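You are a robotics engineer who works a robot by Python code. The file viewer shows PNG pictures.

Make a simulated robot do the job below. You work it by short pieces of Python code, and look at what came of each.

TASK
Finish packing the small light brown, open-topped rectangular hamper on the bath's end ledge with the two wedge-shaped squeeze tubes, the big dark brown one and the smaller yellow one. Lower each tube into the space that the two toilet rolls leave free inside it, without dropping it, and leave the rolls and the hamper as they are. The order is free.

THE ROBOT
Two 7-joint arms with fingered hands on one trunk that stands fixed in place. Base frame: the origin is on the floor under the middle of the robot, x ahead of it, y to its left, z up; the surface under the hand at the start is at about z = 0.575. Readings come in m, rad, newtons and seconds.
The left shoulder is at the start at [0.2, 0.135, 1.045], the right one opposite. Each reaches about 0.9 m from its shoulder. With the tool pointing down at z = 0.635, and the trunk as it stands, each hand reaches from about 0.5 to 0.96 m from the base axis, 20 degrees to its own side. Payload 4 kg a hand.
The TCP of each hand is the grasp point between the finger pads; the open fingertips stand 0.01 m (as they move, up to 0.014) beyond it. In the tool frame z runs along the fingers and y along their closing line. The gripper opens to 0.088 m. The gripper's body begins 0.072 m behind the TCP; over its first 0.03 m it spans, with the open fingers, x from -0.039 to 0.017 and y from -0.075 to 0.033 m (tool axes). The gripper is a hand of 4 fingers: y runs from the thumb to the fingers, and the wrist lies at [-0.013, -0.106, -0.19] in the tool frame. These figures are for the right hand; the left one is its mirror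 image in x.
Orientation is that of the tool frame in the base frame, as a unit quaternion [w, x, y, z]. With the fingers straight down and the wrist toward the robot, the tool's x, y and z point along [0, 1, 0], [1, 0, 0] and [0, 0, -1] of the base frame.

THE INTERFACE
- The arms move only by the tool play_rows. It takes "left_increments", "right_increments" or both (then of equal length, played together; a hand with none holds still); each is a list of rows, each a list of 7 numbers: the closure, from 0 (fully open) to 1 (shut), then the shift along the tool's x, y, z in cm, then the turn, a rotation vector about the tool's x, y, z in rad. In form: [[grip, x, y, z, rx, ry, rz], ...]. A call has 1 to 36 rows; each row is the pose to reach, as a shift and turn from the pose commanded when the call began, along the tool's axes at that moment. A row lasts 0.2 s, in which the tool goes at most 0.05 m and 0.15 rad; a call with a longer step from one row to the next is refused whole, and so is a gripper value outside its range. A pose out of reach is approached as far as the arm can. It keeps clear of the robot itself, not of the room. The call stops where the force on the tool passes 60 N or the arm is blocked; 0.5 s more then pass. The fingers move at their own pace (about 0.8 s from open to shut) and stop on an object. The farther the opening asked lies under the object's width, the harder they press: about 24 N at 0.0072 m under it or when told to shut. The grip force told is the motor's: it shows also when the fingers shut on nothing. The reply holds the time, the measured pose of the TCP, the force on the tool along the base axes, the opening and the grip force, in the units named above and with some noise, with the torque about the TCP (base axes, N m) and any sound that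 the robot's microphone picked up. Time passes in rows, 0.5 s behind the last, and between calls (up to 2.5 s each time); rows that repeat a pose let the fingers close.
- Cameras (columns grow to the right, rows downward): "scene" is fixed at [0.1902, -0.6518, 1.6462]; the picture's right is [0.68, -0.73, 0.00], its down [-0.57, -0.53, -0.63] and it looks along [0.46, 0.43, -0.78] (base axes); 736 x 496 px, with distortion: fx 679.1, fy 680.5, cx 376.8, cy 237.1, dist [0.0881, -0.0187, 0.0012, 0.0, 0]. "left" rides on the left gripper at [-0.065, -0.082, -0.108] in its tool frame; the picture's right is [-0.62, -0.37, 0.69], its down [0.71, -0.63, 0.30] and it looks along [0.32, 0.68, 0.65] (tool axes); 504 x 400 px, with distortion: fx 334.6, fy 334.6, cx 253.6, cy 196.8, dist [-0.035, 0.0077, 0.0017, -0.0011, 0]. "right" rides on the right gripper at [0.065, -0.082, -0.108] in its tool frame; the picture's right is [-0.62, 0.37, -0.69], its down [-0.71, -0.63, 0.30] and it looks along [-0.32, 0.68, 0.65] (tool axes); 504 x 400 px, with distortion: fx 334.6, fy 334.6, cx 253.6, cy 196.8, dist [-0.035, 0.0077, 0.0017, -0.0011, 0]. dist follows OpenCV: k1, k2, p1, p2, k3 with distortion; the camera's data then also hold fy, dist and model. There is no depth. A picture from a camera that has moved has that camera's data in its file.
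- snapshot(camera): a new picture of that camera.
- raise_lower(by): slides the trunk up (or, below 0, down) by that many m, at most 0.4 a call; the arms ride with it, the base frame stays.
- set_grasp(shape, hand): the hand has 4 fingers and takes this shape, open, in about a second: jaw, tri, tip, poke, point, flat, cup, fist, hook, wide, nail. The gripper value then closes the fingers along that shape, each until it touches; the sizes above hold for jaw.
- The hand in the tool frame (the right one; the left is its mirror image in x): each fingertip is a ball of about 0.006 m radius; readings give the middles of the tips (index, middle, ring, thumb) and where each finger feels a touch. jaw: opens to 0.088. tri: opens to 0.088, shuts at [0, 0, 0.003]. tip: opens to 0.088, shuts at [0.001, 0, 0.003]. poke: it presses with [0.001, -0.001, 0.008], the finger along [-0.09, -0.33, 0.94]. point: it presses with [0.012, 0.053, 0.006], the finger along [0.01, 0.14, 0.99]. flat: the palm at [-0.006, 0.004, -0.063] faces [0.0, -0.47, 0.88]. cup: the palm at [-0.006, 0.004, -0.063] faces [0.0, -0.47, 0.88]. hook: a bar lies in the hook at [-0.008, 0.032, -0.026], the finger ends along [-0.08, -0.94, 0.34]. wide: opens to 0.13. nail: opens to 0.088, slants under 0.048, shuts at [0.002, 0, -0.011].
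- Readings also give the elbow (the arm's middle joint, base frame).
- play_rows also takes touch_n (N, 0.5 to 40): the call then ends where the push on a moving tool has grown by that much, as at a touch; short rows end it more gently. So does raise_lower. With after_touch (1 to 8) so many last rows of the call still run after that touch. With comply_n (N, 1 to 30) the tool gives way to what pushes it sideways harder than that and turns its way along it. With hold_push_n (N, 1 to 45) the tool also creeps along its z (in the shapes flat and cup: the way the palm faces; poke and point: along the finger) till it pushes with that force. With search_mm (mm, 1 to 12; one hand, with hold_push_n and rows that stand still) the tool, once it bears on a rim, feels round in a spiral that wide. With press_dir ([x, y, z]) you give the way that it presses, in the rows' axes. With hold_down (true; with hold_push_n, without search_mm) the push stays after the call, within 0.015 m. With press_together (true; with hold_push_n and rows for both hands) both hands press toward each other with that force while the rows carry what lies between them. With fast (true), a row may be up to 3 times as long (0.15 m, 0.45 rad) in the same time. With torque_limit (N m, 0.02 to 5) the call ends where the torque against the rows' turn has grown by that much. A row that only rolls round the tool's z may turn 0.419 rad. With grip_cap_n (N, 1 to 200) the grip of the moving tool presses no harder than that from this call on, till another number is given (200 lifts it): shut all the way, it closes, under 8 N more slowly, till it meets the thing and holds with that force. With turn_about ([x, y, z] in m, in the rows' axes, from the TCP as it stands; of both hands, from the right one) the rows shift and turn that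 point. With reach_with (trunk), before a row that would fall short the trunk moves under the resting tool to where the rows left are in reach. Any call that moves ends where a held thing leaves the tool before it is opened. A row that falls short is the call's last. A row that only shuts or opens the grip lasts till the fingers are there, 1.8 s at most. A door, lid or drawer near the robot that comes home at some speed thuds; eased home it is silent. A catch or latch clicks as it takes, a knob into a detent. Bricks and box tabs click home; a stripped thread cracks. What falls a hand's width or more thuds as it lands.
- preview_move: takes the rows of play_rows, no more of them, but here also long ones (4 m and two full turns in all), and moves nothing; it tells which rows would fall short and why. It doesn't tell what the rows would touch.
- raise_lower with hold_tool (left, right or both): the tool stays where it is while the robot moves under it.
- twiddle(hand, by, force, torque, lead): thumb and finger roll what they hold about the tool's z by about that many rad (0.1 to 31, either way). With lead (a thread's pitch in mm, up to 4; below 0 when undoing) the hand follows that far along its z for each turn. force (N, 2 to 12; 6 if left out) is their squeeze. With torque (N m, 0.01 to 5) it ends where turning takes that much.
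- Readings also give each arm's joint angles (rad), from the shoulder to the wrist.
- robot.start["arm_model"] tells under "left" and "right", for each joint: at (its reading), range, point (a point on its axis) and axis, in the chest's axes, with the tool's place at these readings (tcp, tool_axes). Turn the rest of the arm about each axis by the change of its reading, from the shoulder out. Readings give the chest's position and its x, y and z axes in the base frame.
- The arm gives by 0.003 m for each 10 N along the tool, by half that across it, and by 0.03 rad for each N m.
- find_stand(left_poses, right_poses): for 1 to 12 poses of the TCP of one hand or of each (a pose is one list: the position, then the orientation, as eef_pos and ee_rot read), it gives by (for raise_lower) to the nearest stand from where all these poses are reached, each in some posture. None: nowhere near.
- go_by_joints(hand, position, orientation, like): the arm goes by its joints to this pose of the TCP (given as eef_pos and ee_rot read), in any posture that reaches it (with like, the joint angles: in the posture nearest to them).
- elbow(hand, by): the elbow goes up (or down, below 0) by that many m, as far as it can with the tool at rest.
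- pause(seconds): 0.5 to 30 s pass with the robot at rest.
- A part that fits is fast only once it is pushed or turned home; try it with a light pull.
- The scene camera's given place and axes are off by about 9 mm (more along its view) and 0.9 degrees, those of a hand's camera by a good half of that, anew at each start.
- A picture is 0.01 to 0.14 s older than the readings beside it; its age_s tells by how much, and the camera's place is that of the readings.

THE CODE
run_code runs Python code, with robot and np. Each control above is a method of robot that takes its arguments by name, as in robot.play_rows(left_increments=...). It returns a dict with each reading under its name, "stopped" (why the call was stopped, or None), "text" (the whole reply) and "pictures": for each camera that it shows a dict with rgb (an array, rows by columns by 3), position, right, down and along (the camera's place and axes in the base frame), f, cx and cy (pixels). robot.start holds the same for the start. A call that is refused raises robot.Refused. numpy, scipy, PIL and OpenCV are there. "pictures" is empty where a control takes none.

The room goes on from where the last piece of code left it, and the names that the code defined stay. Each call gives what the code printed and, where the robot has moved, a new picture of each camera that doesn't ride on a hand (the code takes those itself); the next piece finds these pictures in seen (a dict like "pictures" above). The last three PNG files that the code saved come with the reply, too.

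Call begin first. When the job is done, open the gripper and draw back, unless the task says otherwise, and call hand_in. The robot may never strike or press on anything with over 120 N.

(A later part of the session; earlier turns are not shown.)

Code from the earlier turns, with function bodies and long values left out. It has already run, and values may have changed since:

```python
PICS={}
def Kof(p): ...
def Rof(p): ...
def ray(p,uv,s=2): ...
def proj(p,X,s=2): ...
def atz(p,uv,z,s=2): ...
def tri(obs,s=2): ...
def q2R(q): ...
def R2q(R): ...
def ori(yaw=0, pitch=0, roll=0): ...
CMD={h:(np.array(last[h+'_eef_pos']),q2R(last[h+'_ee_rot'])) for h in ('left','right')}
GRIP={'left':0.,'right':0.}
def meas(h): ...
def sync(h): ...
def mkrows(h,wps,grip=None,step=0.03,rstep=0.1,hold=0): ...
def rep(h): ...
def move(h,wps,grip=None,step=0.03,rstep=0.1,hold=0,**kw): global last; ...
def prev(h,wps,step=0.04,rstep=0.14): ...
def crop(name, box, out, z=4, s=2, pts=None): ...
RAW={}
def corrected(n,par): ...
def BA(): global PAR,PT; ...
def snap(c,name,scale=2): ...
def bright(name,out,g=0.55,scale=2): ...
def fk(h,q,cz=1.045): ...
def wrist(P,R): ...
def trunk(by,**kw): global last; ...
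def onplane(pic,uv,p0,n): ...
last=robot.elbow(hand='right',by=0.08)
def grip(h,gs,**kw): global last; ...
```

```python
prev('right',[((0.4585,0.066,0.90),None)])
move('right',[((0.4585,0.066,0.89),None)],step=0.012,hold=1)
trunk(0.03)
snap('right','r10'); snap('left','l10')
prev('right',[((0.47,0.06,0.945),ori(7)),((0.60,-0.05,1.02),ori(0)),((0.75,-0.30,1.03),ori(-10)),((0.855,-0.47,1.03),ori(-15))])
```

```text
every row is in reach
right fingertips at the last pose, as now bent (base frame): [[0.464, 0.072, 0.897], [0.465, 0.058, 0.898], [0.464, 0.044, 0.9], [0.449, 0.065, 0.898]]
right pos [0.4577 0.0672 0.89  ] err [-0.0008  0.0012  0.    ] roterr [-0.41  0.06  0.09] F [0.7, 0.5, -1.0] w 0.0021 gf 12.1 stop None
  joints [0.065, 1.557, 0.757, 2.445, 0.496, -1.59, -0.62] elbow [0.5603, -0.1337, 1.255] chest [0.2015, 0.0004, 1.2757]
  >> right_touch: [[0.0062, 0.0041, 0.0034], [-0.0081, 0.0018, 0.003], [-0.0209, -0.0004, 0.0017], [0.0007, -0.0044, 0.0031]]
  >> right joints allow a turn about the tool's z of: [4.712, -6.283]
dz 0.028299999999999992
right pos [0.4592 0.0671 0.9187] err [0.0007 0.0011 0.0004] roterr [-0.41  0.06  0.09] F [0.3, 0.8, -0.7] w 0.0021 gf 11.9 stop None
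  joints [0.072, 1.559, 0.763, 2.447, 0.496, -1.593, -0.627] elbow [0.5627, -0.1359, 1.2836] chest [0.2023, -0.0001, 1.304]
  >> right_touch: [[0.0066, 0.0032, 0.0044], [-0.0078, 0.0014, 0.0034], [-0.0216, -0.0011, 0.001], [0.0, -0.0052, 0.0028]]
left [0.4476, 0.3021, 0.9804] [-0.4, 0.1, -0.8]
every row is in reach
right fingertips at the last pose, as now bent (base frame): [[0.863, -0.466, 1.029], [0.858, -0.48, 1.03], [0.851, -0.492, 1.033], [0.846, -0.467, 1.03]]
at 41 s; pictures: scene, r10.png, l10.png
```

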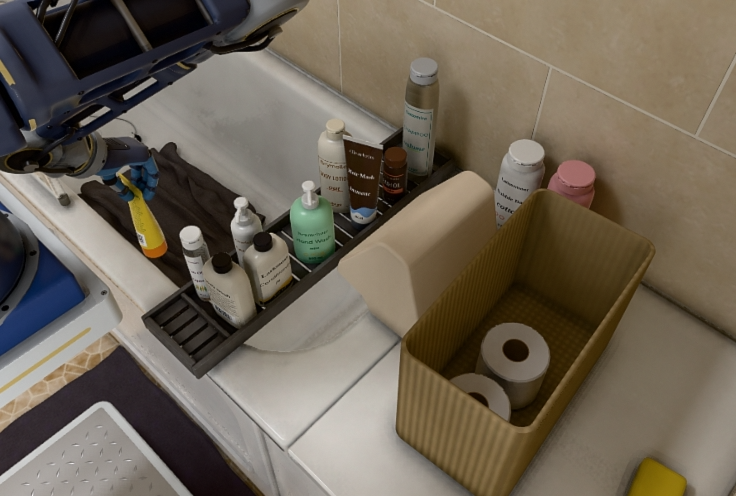

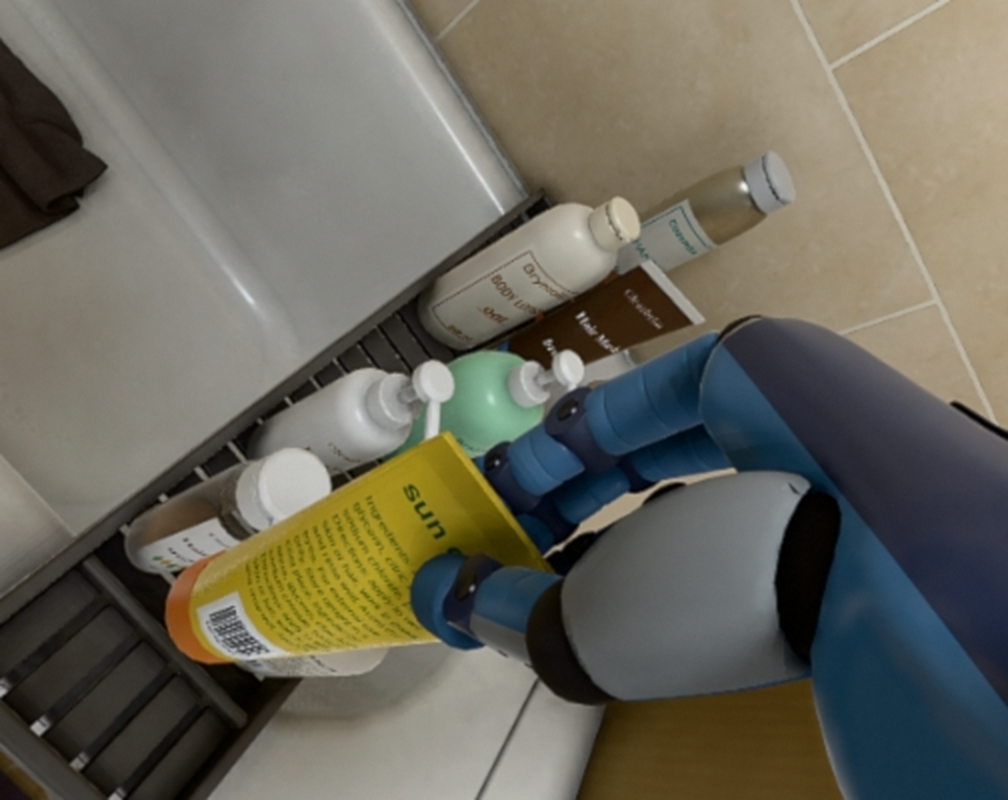

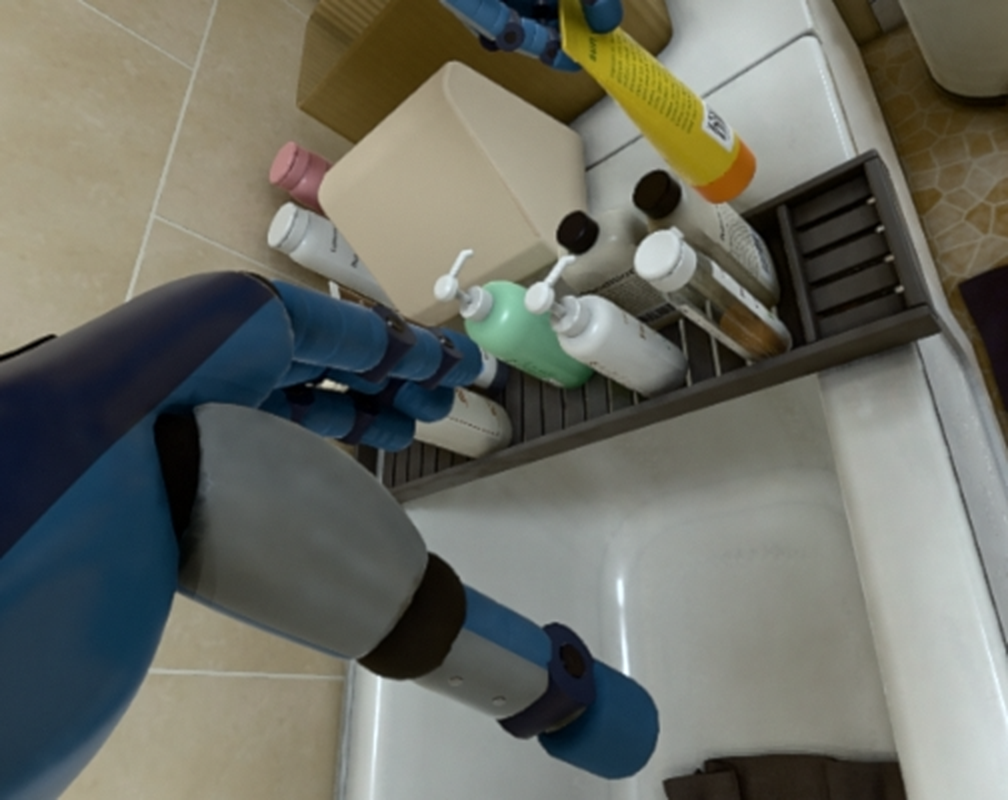

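```python
def keep_scene(n):
    RAW[n]=seen['scene'];PICS[n]=seen['scene'];PICS[n]=corrected(n,PAR)
keep_scene('s10')
p,R=meas('right')
X,e=tri([('s10',(309,498)),('l10',(725,174))]);print(X,e,R.T@(X-p))
move('right',[((0.47,0.06,0.945),ori(7)),((0.60,-0.05,1.02),ori(0))],step=0.014)
move('right',[((0.75,-0.30,1.03),ori(-10)),((0.855,-0.47,1.03),ori(-15))],step=0.016,hold=2)
snap('right','r11')
```

```text
[0.456  0.0644 0.7921] [0.0026 0.0026] [-0.0014 -0.0033  0.1266]
right pos [ 0.6013 -0.0501  1.0225] err [ 0.0013 -0.0001  0.0025] roterr [0.16 0.   0.16] F [-1.2, -0.3, -1.4] w 0.0021 gf 12.6 stop None
  joints [0.541, 1.093, 0.862, 2.405, 0.641, -1.04, -0.89] elbow [0.5001, -0.2849, 1.4513] chest [0.2023, 0.0004, 1.3043]
  >> right_touch: [[0.0064, 0.0035, 0.004], [-0.008, 0.0018, 0.0029], [-0.0209, -0.0017, 0.0008], [-0.0006, -0.005, 0.0029]]
  >> right joints allow a turn about the tool's z of: [5.76, -4.363]
right pos [ 0.855  -0.4693  1.0332] err [0.     0.0007 0.0032] roterr [-0.5  -0.1   0.21] F [0.0, 0.1, -1.2] w 0.0021 gf 11.9 stop None
  joints [0.41, 1.262, -0.269, 0.96, 0.949, 0.421, -0.937] elbow [0.5195, -0.2851, 1.3833] chest [0.2025, 0.0008, 1.3047]
  >> left_mean force: [-0.03, -0.06, -0.11]
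  >> right_mean force: [0.26, 0.11, -0.84]
  >> right_touch: [[0.006, 0.0047, 0.0039], [-0.0079, 0.0019, 0.0031], [-0.0208, -0.0008, -0.0012], [0.0001, -0.0053, 0.0036]]
  >> right joints allow a turn about the tool's z of: [1.222, -0.524]
at 52 s; pictures: scene, r11.png
```

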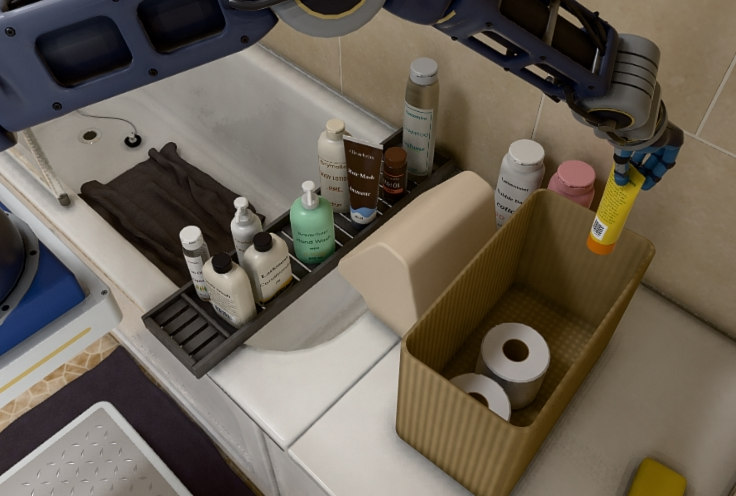

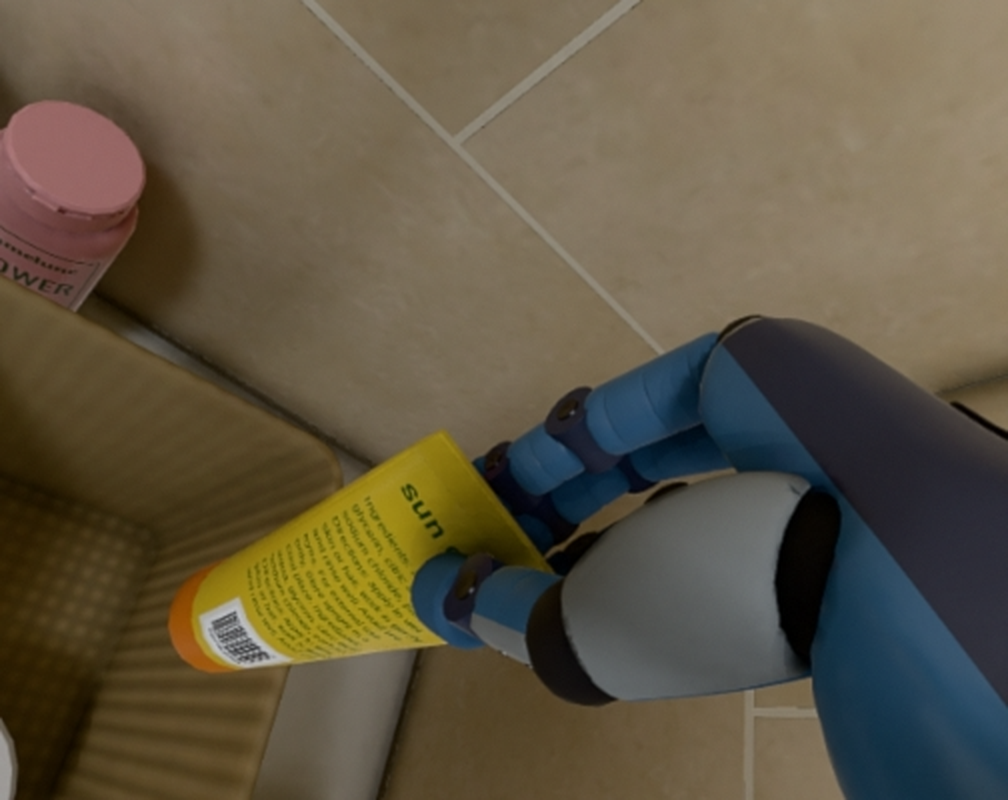

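```python
prev('right',[((0.858,-0.46,1.03),ori(-2))])
sync('left')
prev('left',[((0.60,0.22,1.15),ori(-45,0)),((0.70,0.12,1.32),ori(-60,0))])
move('right',[((0.858,-0.46,1.03),ori(-2))],step=0.01,rstep=0.04,hold=1)
move('left',[((0.60,0.22,1.15),ori(-45,0)),((0.70,0.12,1.32),ori(-60,0))])
trunk(-0.15)
snap('right','r12');snap('left','l12')
```

```text
every row is in reach
right fingertips at the last pose, as now bent (base frame): [[0.865, -0.455, 1.029], [0.863, -0.469, 1.03], [0.86, -0.483, 1.033], [0.849, -0.459, 1.031]]
every row is in reach
left fingertips at the last pose, as now bent (base frame): [[0.719, 0.076, 1.32], [0.732, 0.083, 1.319], [0.744, 0.089, 1.322], [0.674, 0.165, 1.32]]
right pos [ 0.858  -0.4595  1.035 ] err [0.     0.0005 0.005 ] roterr [-0.24  0.09  0.22] F [-0.2, -0.1, -0.3] w 0.0021 gf 11.8 stop None
  joints [0.476, 1.288, -0.171, 0.878, 0.906, 0.546, -1.134] elbow [0.5128, -0.3047, 1.3724] chest [0.2025, 0.0008, 1.3047]
  >> right_touch: [[0.0057, 0.0036, 0.0031], [-0.0084, 0.0015, 0.0028], [-0.0208, -0.0007, 0.0001], [-0.0004, -0.0054, 0.0032]]
  >> right joints allow a turn about the tool's z of: [1.396, -0.349]
left pos [0.6999 0.1226 1.3209] err [-0.0001  0.0026  0.0009] roterr [-0.14  0.08 -0.34] F [-0.4, 0.4, -1.0] w 0.0876 gf 0.1 stop None
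  joints [0.518, 0.393, 0.435, 1.688, 0.56, 0.913, -1.496] elbow [0.3553, 0.2061, 1.6253] chest [0.2027, 0.0004, 1.3046]
  >> right_touch: [[0.0053, 0.0034, 0.0034], [-0.0079, 0.001, 0.0035], [-0.0213, -0.0008, 0.0005], [-0.0005, -0.0049, 0.0036]]
  >> left joints allow a turn about the tool's z of: [1.745, -0.873]
dz -0.15029999999999988
right pos [ 0.8571 -0.4596  0.884 ] err [-0.0009  0.0004  0.0043] roterr [-0.16  0.16  0.06] F [-0.8, 0.7, -0.4] w 0.0006 gf 12.5 stop None
  joints [0.471, 1.29, -0.183, 0.876, 0.92, 0.55, -1.138] elbow [0.5137, -0.3042, 1.2209] chest [0.2023, 0.0001, 1.1543]
  >> right_touch: [[0.0048, 0.0042, 0.0034], [-0.008, 0.0015, 0.0044], [-0.0204, -0.0009, 0.0008], [-0.0003, -0.0045, 0.0033]]
left [0.6989, 0.1225, 1.1719] [-0.3, 0.2, -0.3]
at 60 s; pictures: scene, r12.png, l12.png
```

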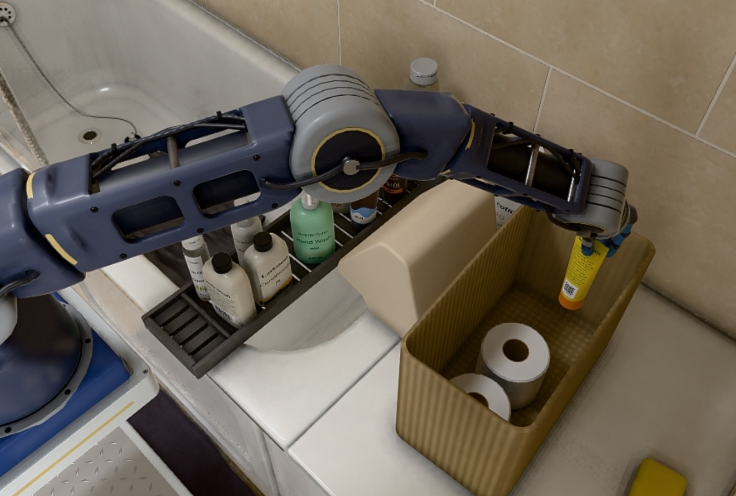

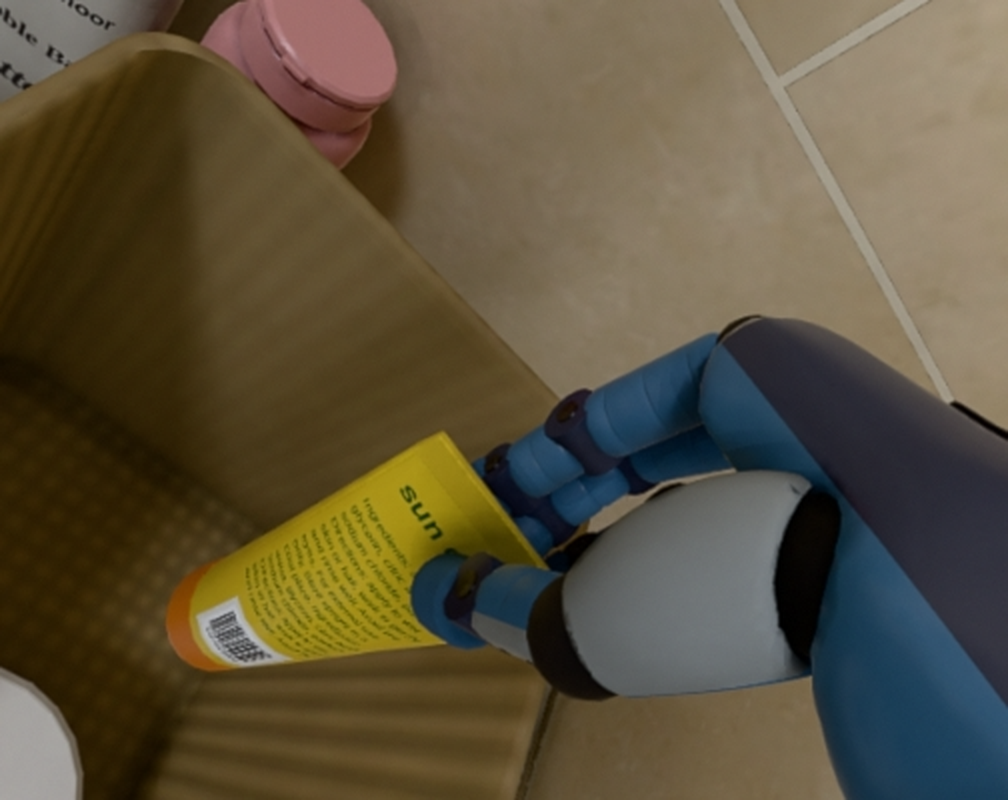

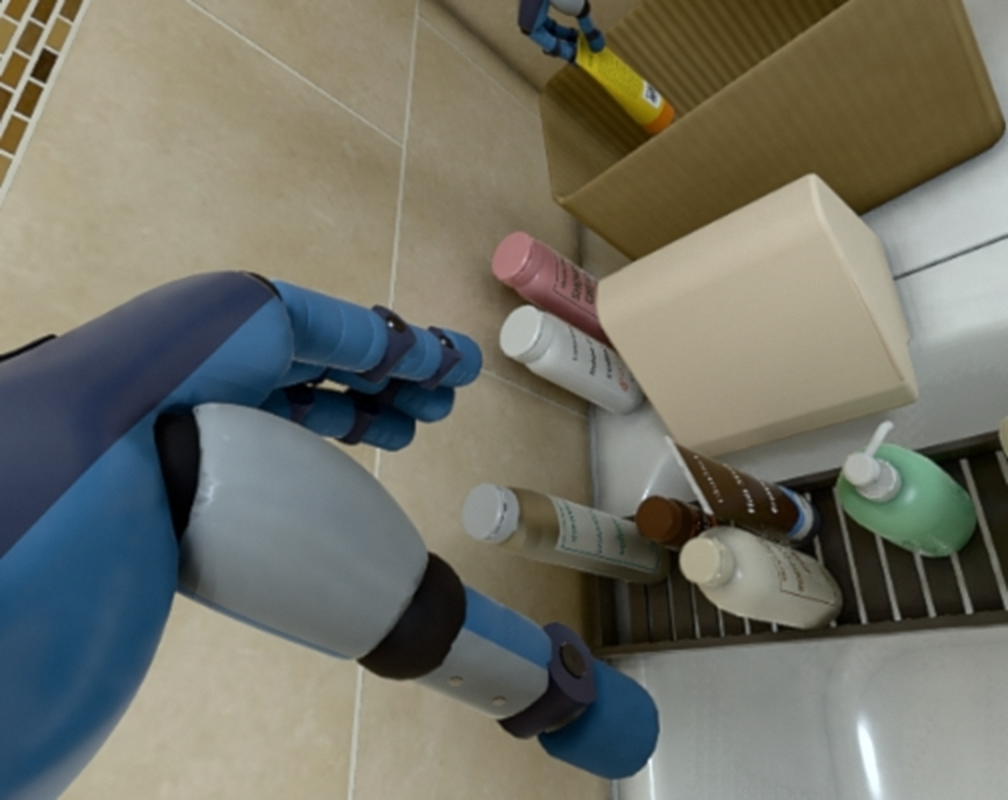

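```python
keep_scene('s12')
prev('left',[((0.78,-0.02,1.22),ori(-85,12))])
move('left',[((0.78,-0.02,1.22),ori(-85,12))],hold=1)
trunk(-0.07,touch_n=4)
snap('right','r13');snap('left','l13')
```

```text
every row is in reach
left fingertips at the last pose, as now bent (base frame): [[0.778, -0.066, 1.231], [0.792, -0.066, 1.23], [0.806, -0.064, 1.233], [0.775, 0.031, 1.211]]
left pos [ 0.7786 -0.0171  1.2235] err [-0.0014  0.0029  0.0035] roterr [-0.06  0.03 -0.28] F [0.1, -0.3, 0.8] w 0.0876 gf 0.2 stop None
  joints [0.264, 0.735, 0.557, 1.077, 0.501, 1.239, -1.484] elbow [0.46, 0.183, 1.401] chest [0.2024, 0.0001, 1.1542]
  >> right_touch: [[0.0049, 0.0039, 0.0038], [-0.0084, 0.0007, 0.0028], [-0.0211, -0.0011, 0.0008], [-0.0007, -0.0049, 0.0021]]
  >> left joints allow a turn about the tool's z of: [0.524, -3.142]
dz -0.06959999999999988
right pos [ 0.8565 -0.4592  0.8145] err [-0.0015  0.0008  0.0044] roterr [-0.16  0.16  0.06] F [0.2, -0.4, -1.4] w 0.0006 gf 12.0 stop None
  joints [0.468, 1.29, -0.192, 0.876, 0.934, 0.552, -1.145] elbow [0.5162, -0.3028, 1.1499] chest [0.2012, -0.0005, 1.0846]
  >> right_touch: [[0.0049, 0.0039, 0.0039], [-0.0083, 0.0013, 0.0028], [-0.0212, -0.0017, 0.0004], [-0.0014, -0.0049, 0.0031]]
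left [0.7795, -0.0187, 1.1533] [-0.5, -0.3, -0.1]
at 67 s; pictures: scene, r13.png, l13.png
```

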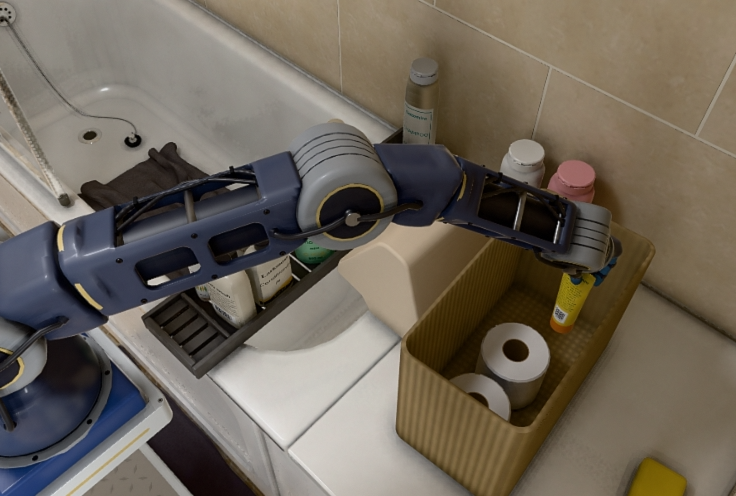

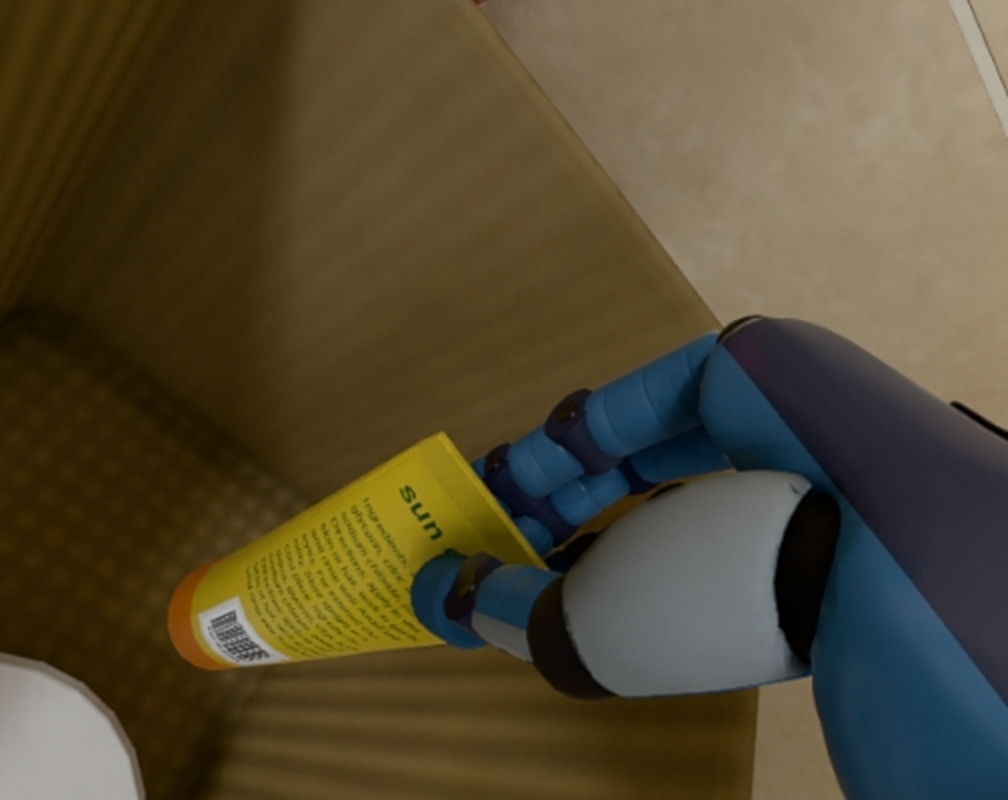

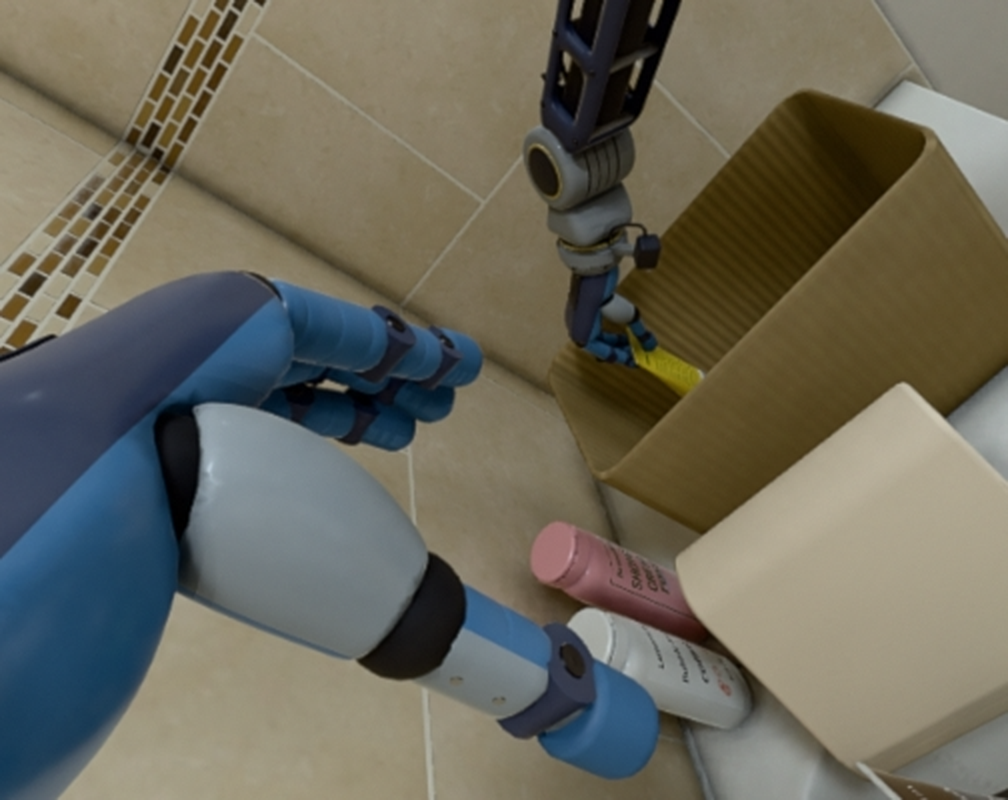

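```python
keep_scene('s13')
trunk(-0.075,touch_n=3)
snap('right','r14');snap('left','l14')
crop('l14',(480,100,900,520),'c0.png',z=2)
```

```text
dz -0.07450000000000001
right pos [ 0.8578 -0.4595  0.7385] err [-0.0002  0.0005  0.0029] roterr [-0.16  0.16  0.06] F [-0.9, 0.7, -0.8] w 0.0006 gf 12.3 stop None
  joints [0.471, 1.292, -0.18, 0.876, 0.922, 0.546, -1.141] elbow [0.5172, -0.3031, 1.0747] chest [0.2023, 0.0008, 1.0101]
  >> right_touch: [[0.0047, 0.0043, 0.0046], [-0.0087, 0.0001, 0.0026], [-0.0212, -0.0012, 0.0012], [0.0001, -0.0053, 0.0028]]
left [0.7778, -0.0171, 1.0776] [0.6, -0.8, 0.0]
at 72 s; pictures: scene, r14.png, l14.png, c0.png
```

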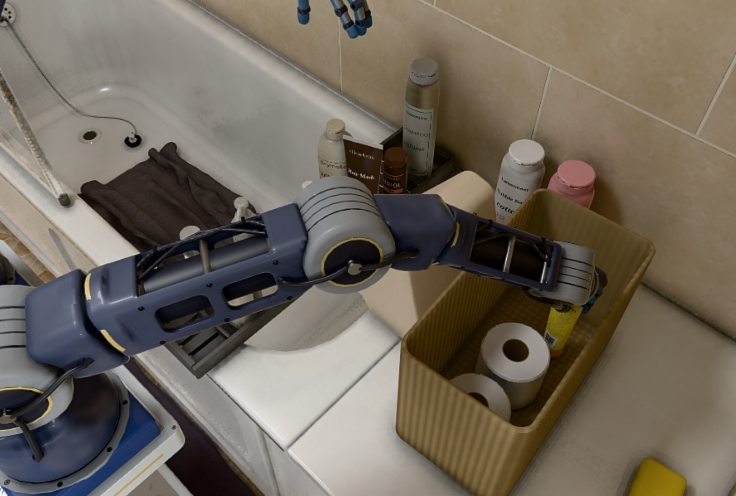

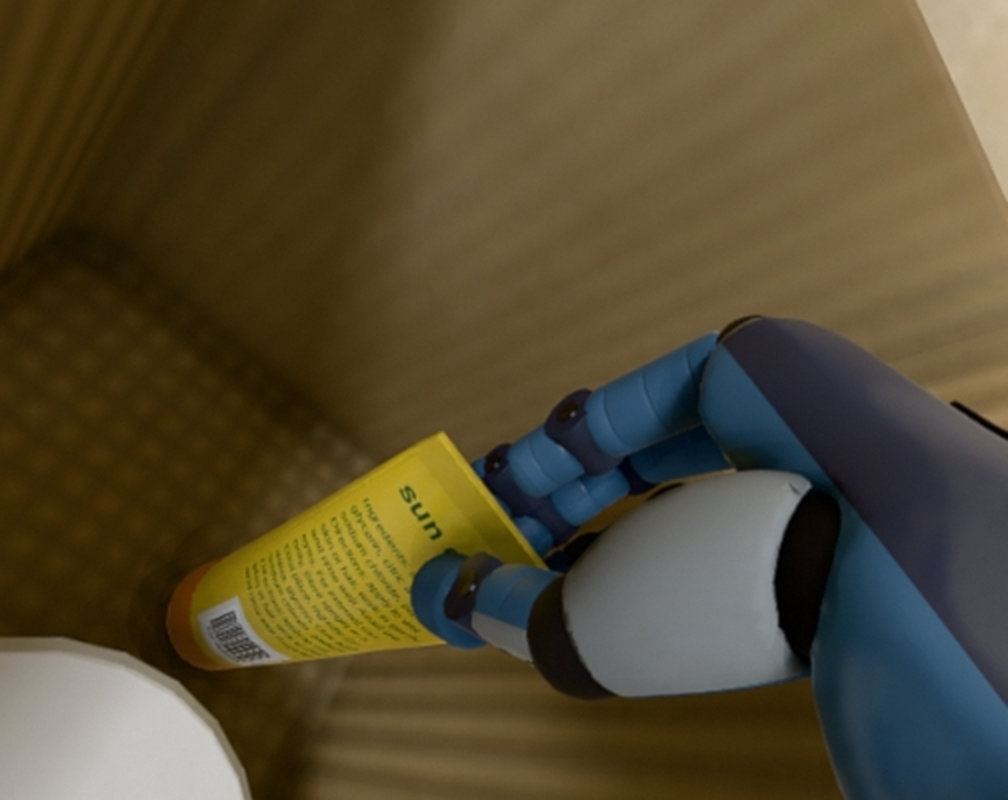

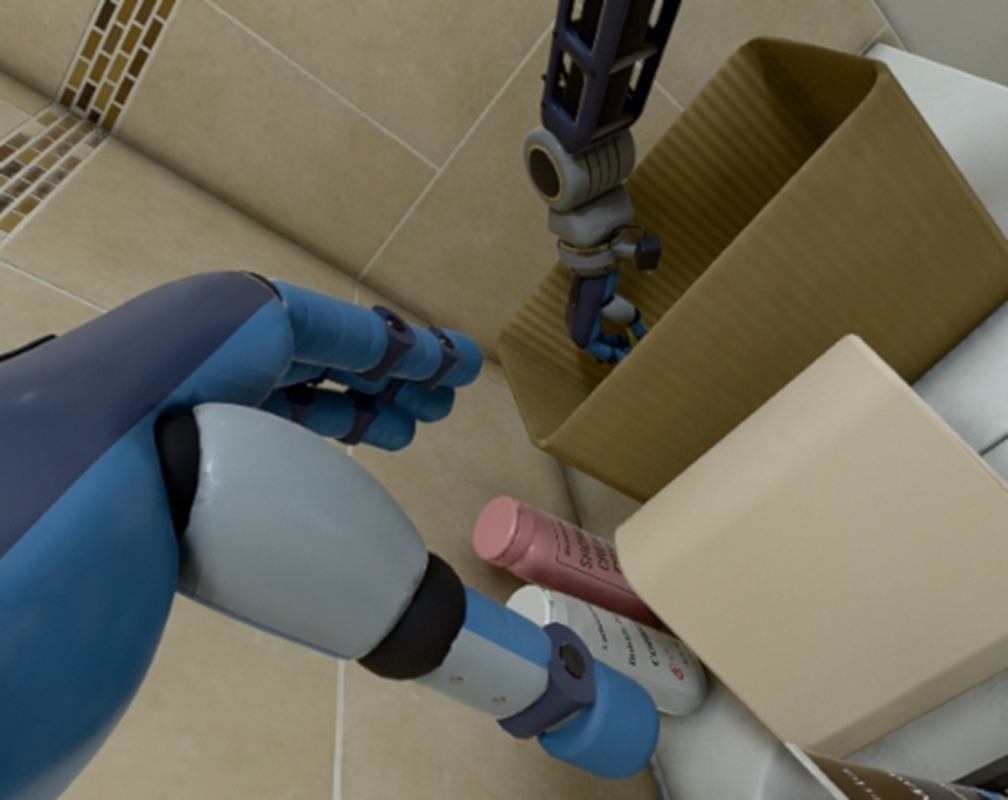

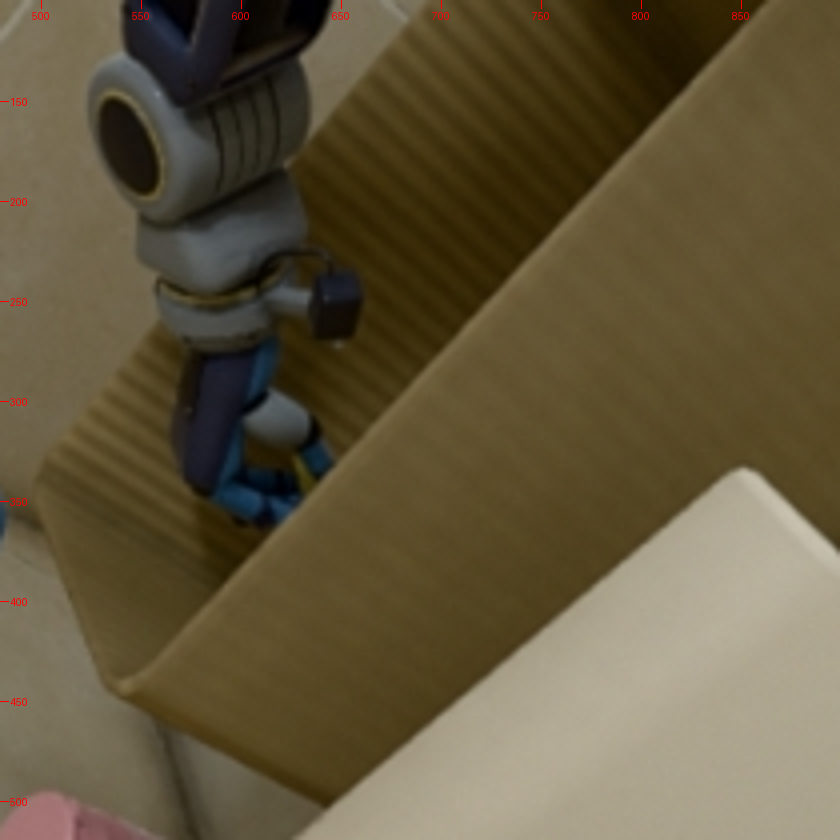

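```python
p,R=CMD['right']
move('right',[(p+[0,0,-0.038],None)],step=0.002,touch_n=2)
last=robot.pause(seconds=1.0); rep('right')
snap('right','r15');snap('left','l15')
```

```text
right pos [ 0.8584 -0.459   0.7184] err [0.0004 0.001  0.0208] roterr [-0.16  0.16  0.22] F [0.5, 0.7, 0.2] w 0.0006 gf 12.2 stop stopped in row 12 (right hand): the force on the tool changed by as much as was asked; the commanded pose now lies on the row's line, as far along as the tool got
  joints [0.478, 1.335, -0.168, 0.843, 0.92, 0.532, -1.148] elbow [0.5122, -0.3057, 1.0585] chest [0.2023, 0.0008, 1.0101]
  >> right_touch: [[0.0042, 0.0023, 0.0038], [-0.0081, 0.0008, 0.0029], [-0.0201, -0.0007, 0.001], [-0.0014, -0.0051, 0.003]]
  >> right joints allow a turn about the tool's z of: [1.396, -0.349]
  >> stopped in row 12 (right hand): the force on the tool changed by as much as was asked; the commanded pose now lies on the row's line, as far along as the tool got
  (synced)
right pos [ 0.8581 -0.4592  0.7183] err [-0.0003 -0.0002 -0.0001] roterr [-0.   -0.16 -0.16] F [0.3, 0.8, 0.4] w 0.0006 gf 11.7 stop None
  joints [0.48, 1.335, -0.166, 0.845, 0.922, 0.531, -1.148] elbow [0.5122, -0.3057, 1.0585] chest [0.2023, 0.0008, 1.0102]
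  >> left_mean force: [0.08, 0.12, -0.1]
  >> right_mean force: [0.01, -0.04, 0.52]
  >> right_touch: [[0.0045, 0.0032, 0.0037], [-0.008, 0.0011, 0.0027], [-0.0216, -0.0014, 0.0009], [-0.0017, -0.0049, 0.0024]]
at 76 s; pictures: scene, r15.png, l15.png
```

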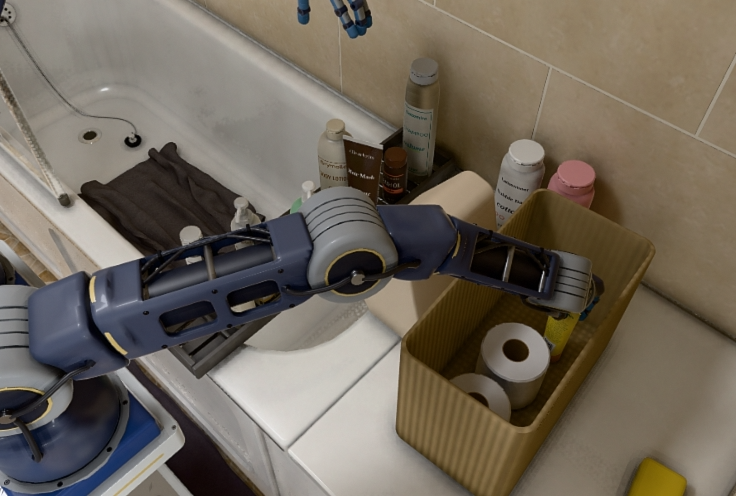

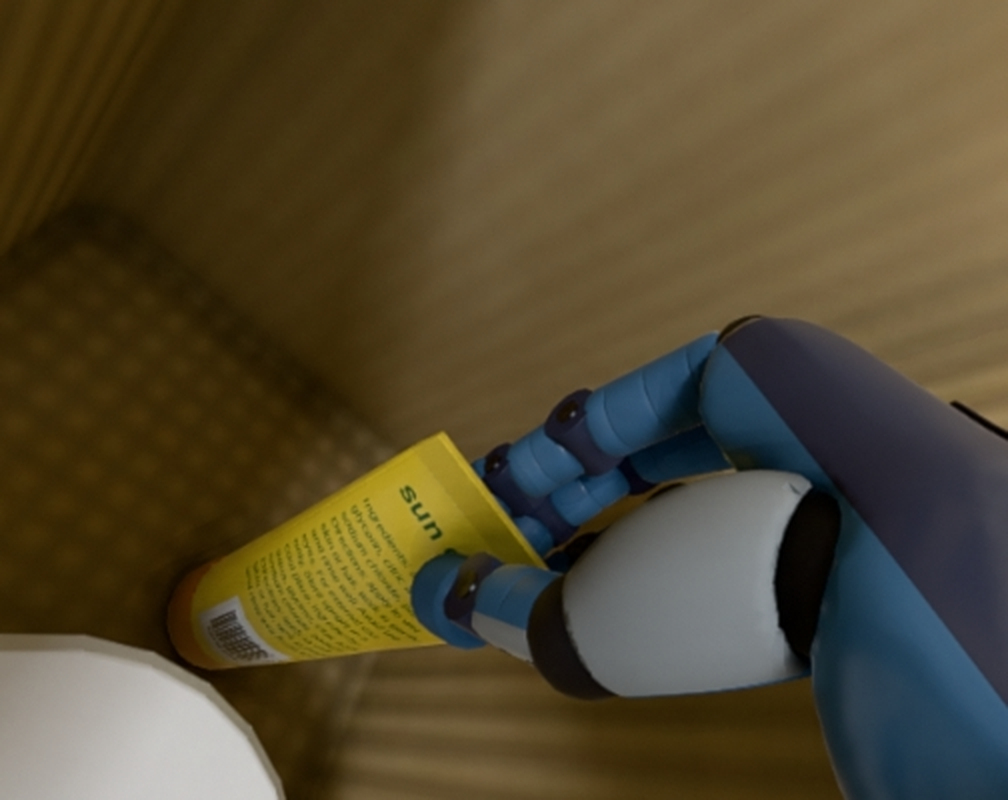

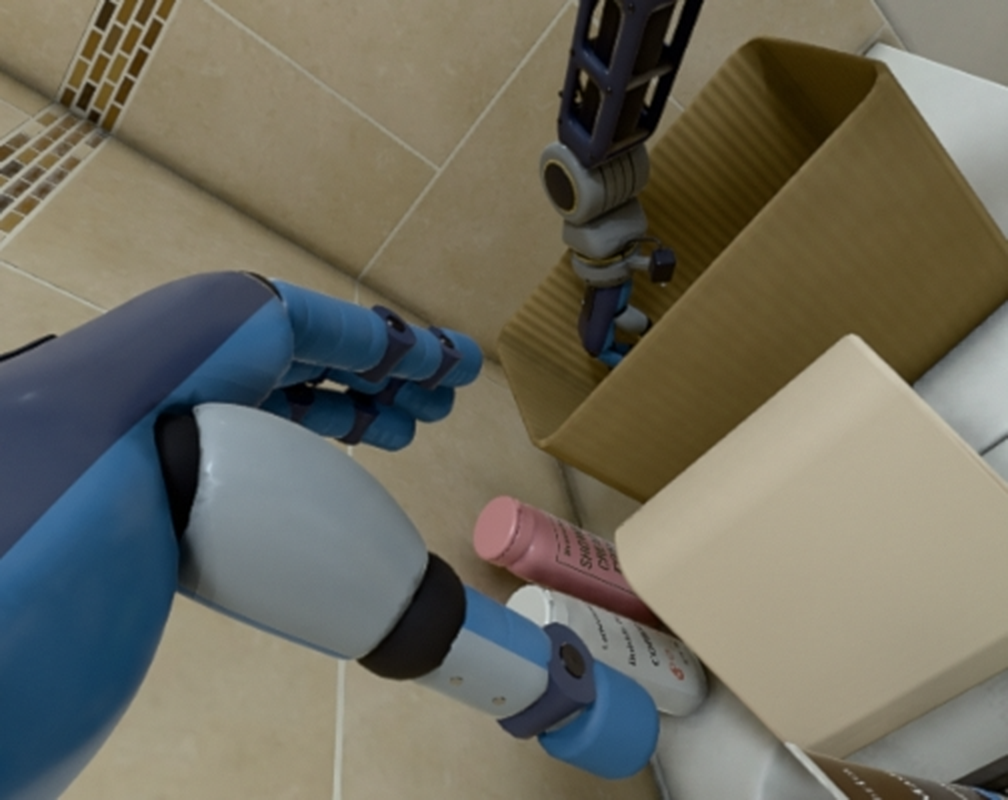

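```python
print('floor FL',tri([('r1',(417,174)),('r15',(85,203)),('r14',(72,228))]))
grip('right',[1,1],grip_cap_n=3)
grip('right',[0.96,0.92,0.89,0.86,0.83,0.8,0.76,0.72,0.68,0.68,0.68])
snap('right','r16')
```

```text
floor FL (array([ 0.9388, -0.3298,  0.5856]), array([0.0009, 0.0005, 0.0004]))
right pos [ 0.858  -0.4591  0.7181] err [-0.0004 -0.0001 -0.0003] roterr [-0.16 -0.16 -0.16] F [-0.1, 1.0, -0.4] w 0.0027 gf 3.6 stop None
  joints [0.478, 1.335, -0.166, 0.845, 0.922, 0.531, -1.148] elbow [0.5122, -0.3057, 1.0585] chest [0.2023, 0.0008, 1.0101]
  >> left_mean force: [0.18, -0.06, 0.12]
  >> right_mean force: [0.18, -0.35, 0.35]
  >> right_touch: [[0.0063, 0.0029, 0.0032], [-0.0082, 0.0004, 0.0042], [-0.0214, -0.0014, 0.0011], [-0.0006, -0.0058, 0.0031]]
  >> right joints allow a turn about the tool's z of: [1.396, -0.349]
[[0.0052, 0.0074, 0.0047], [-0.0089, 0.0057, 0.0029], [-0.0236, 0.0028, 0.0017], [-0.0007, -0.01, 0.0022]]
right pos [ 0.8581 -0.4591  0.7182] err [-0.0003 -0.0001 -0.0002] roterr [-0.   -0.16 -0.16] F [0.0, 0.4, -0.7] w 0.0293 gf 0.1 stop None
  joints [0.478, 1.335, -0.166, 0.845, 0.922, 0.531, -1.148] elbow [0.5122, -0.3057, 1.0585] chest [0.2023, 0.0008, 1.0102]
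  >> left_mean force: [-0.14, -0.03, 0.21]
  >> right_mean force: [0.05, 0.12, 0.0]
  >> right joints allow a turn about the tool's z of: [1.396, -0.349]
[[0.0056, 0.0203, 0.0031], [-0.0098, 0.0204, 0.0031], [-0.0227, 0.0212, 0.0], [0.0001, -0.0197, 0.0021]]
at 80 s; pictures: scene, r16.png
```

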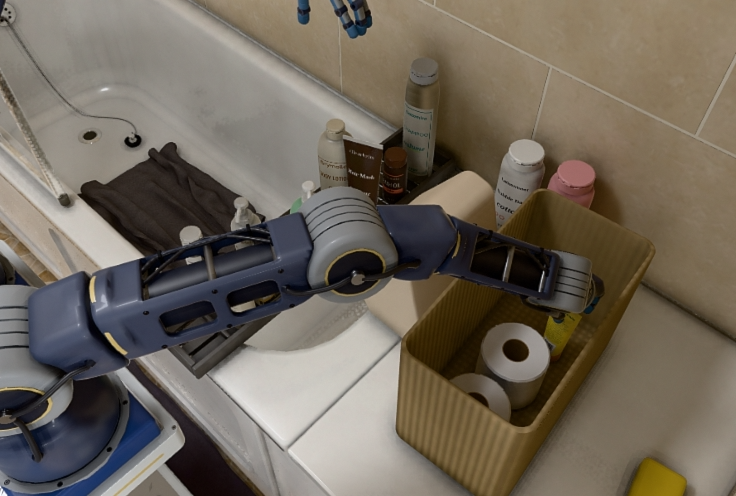

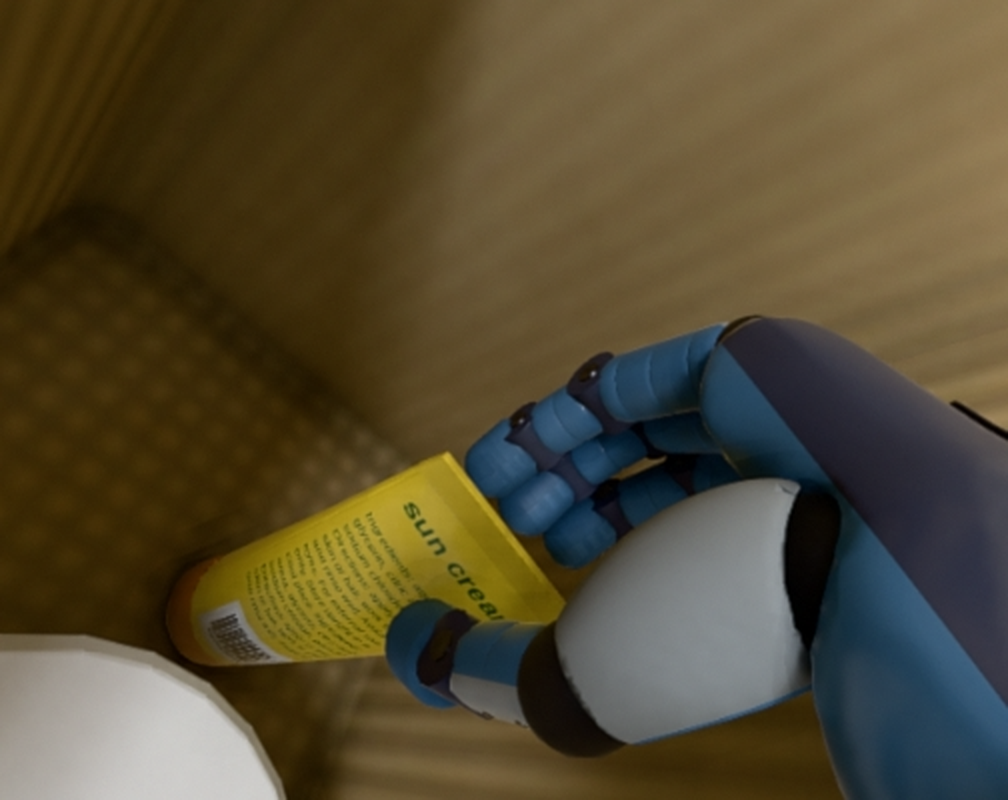

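```python
trunk(0.05,touch_n=4)
snap('right','r17')
trunk(0.22)
snap('right','r18');snap('left','l18')
```

```text
dz 0.04859999999999998
right pos [ 0.8572 -0.4594  0.7689] err [-0.0012 -0.0004  0.0019] roterr [-0.16 -0.16 -0.16] F [-0.3, 0.3, 0.3] w 0.0293 gf 0.0 stop None
  joints [0.482, 1.33, -0.155, 0.852, 0.909, 0.525, -1.147] elbow [0.5154, -0.3065, 1.1127] chest [0.2017, -0.0008, 1.0588]
left [0.7781, -0.0179, 1.1282] [0.4, 0.0, -0.4]
dz 0.22209999999999996
right pos [ 0.8577 -0.4598  0.9887] err [-0.0007 -0.0008 -0.0004] roterr [-0.08 -0.08 -0.16] F [0.1, -0.3, -0.1] w 0.0293 gf 0.0 stop None
  joints [0.482, 1.333, -0.157, 0.846, 0.908, 0.529, -1.143] elbow [0.5159, -0.3075, 1.3304] chest [0.2018, -0.001, 1.2809]
left [0.7783, -0.0187, 1.3463] [0.7, 0.5, -0.6]
at 87 s; pictures: scene, r17.png, r18.png, l18.png
```

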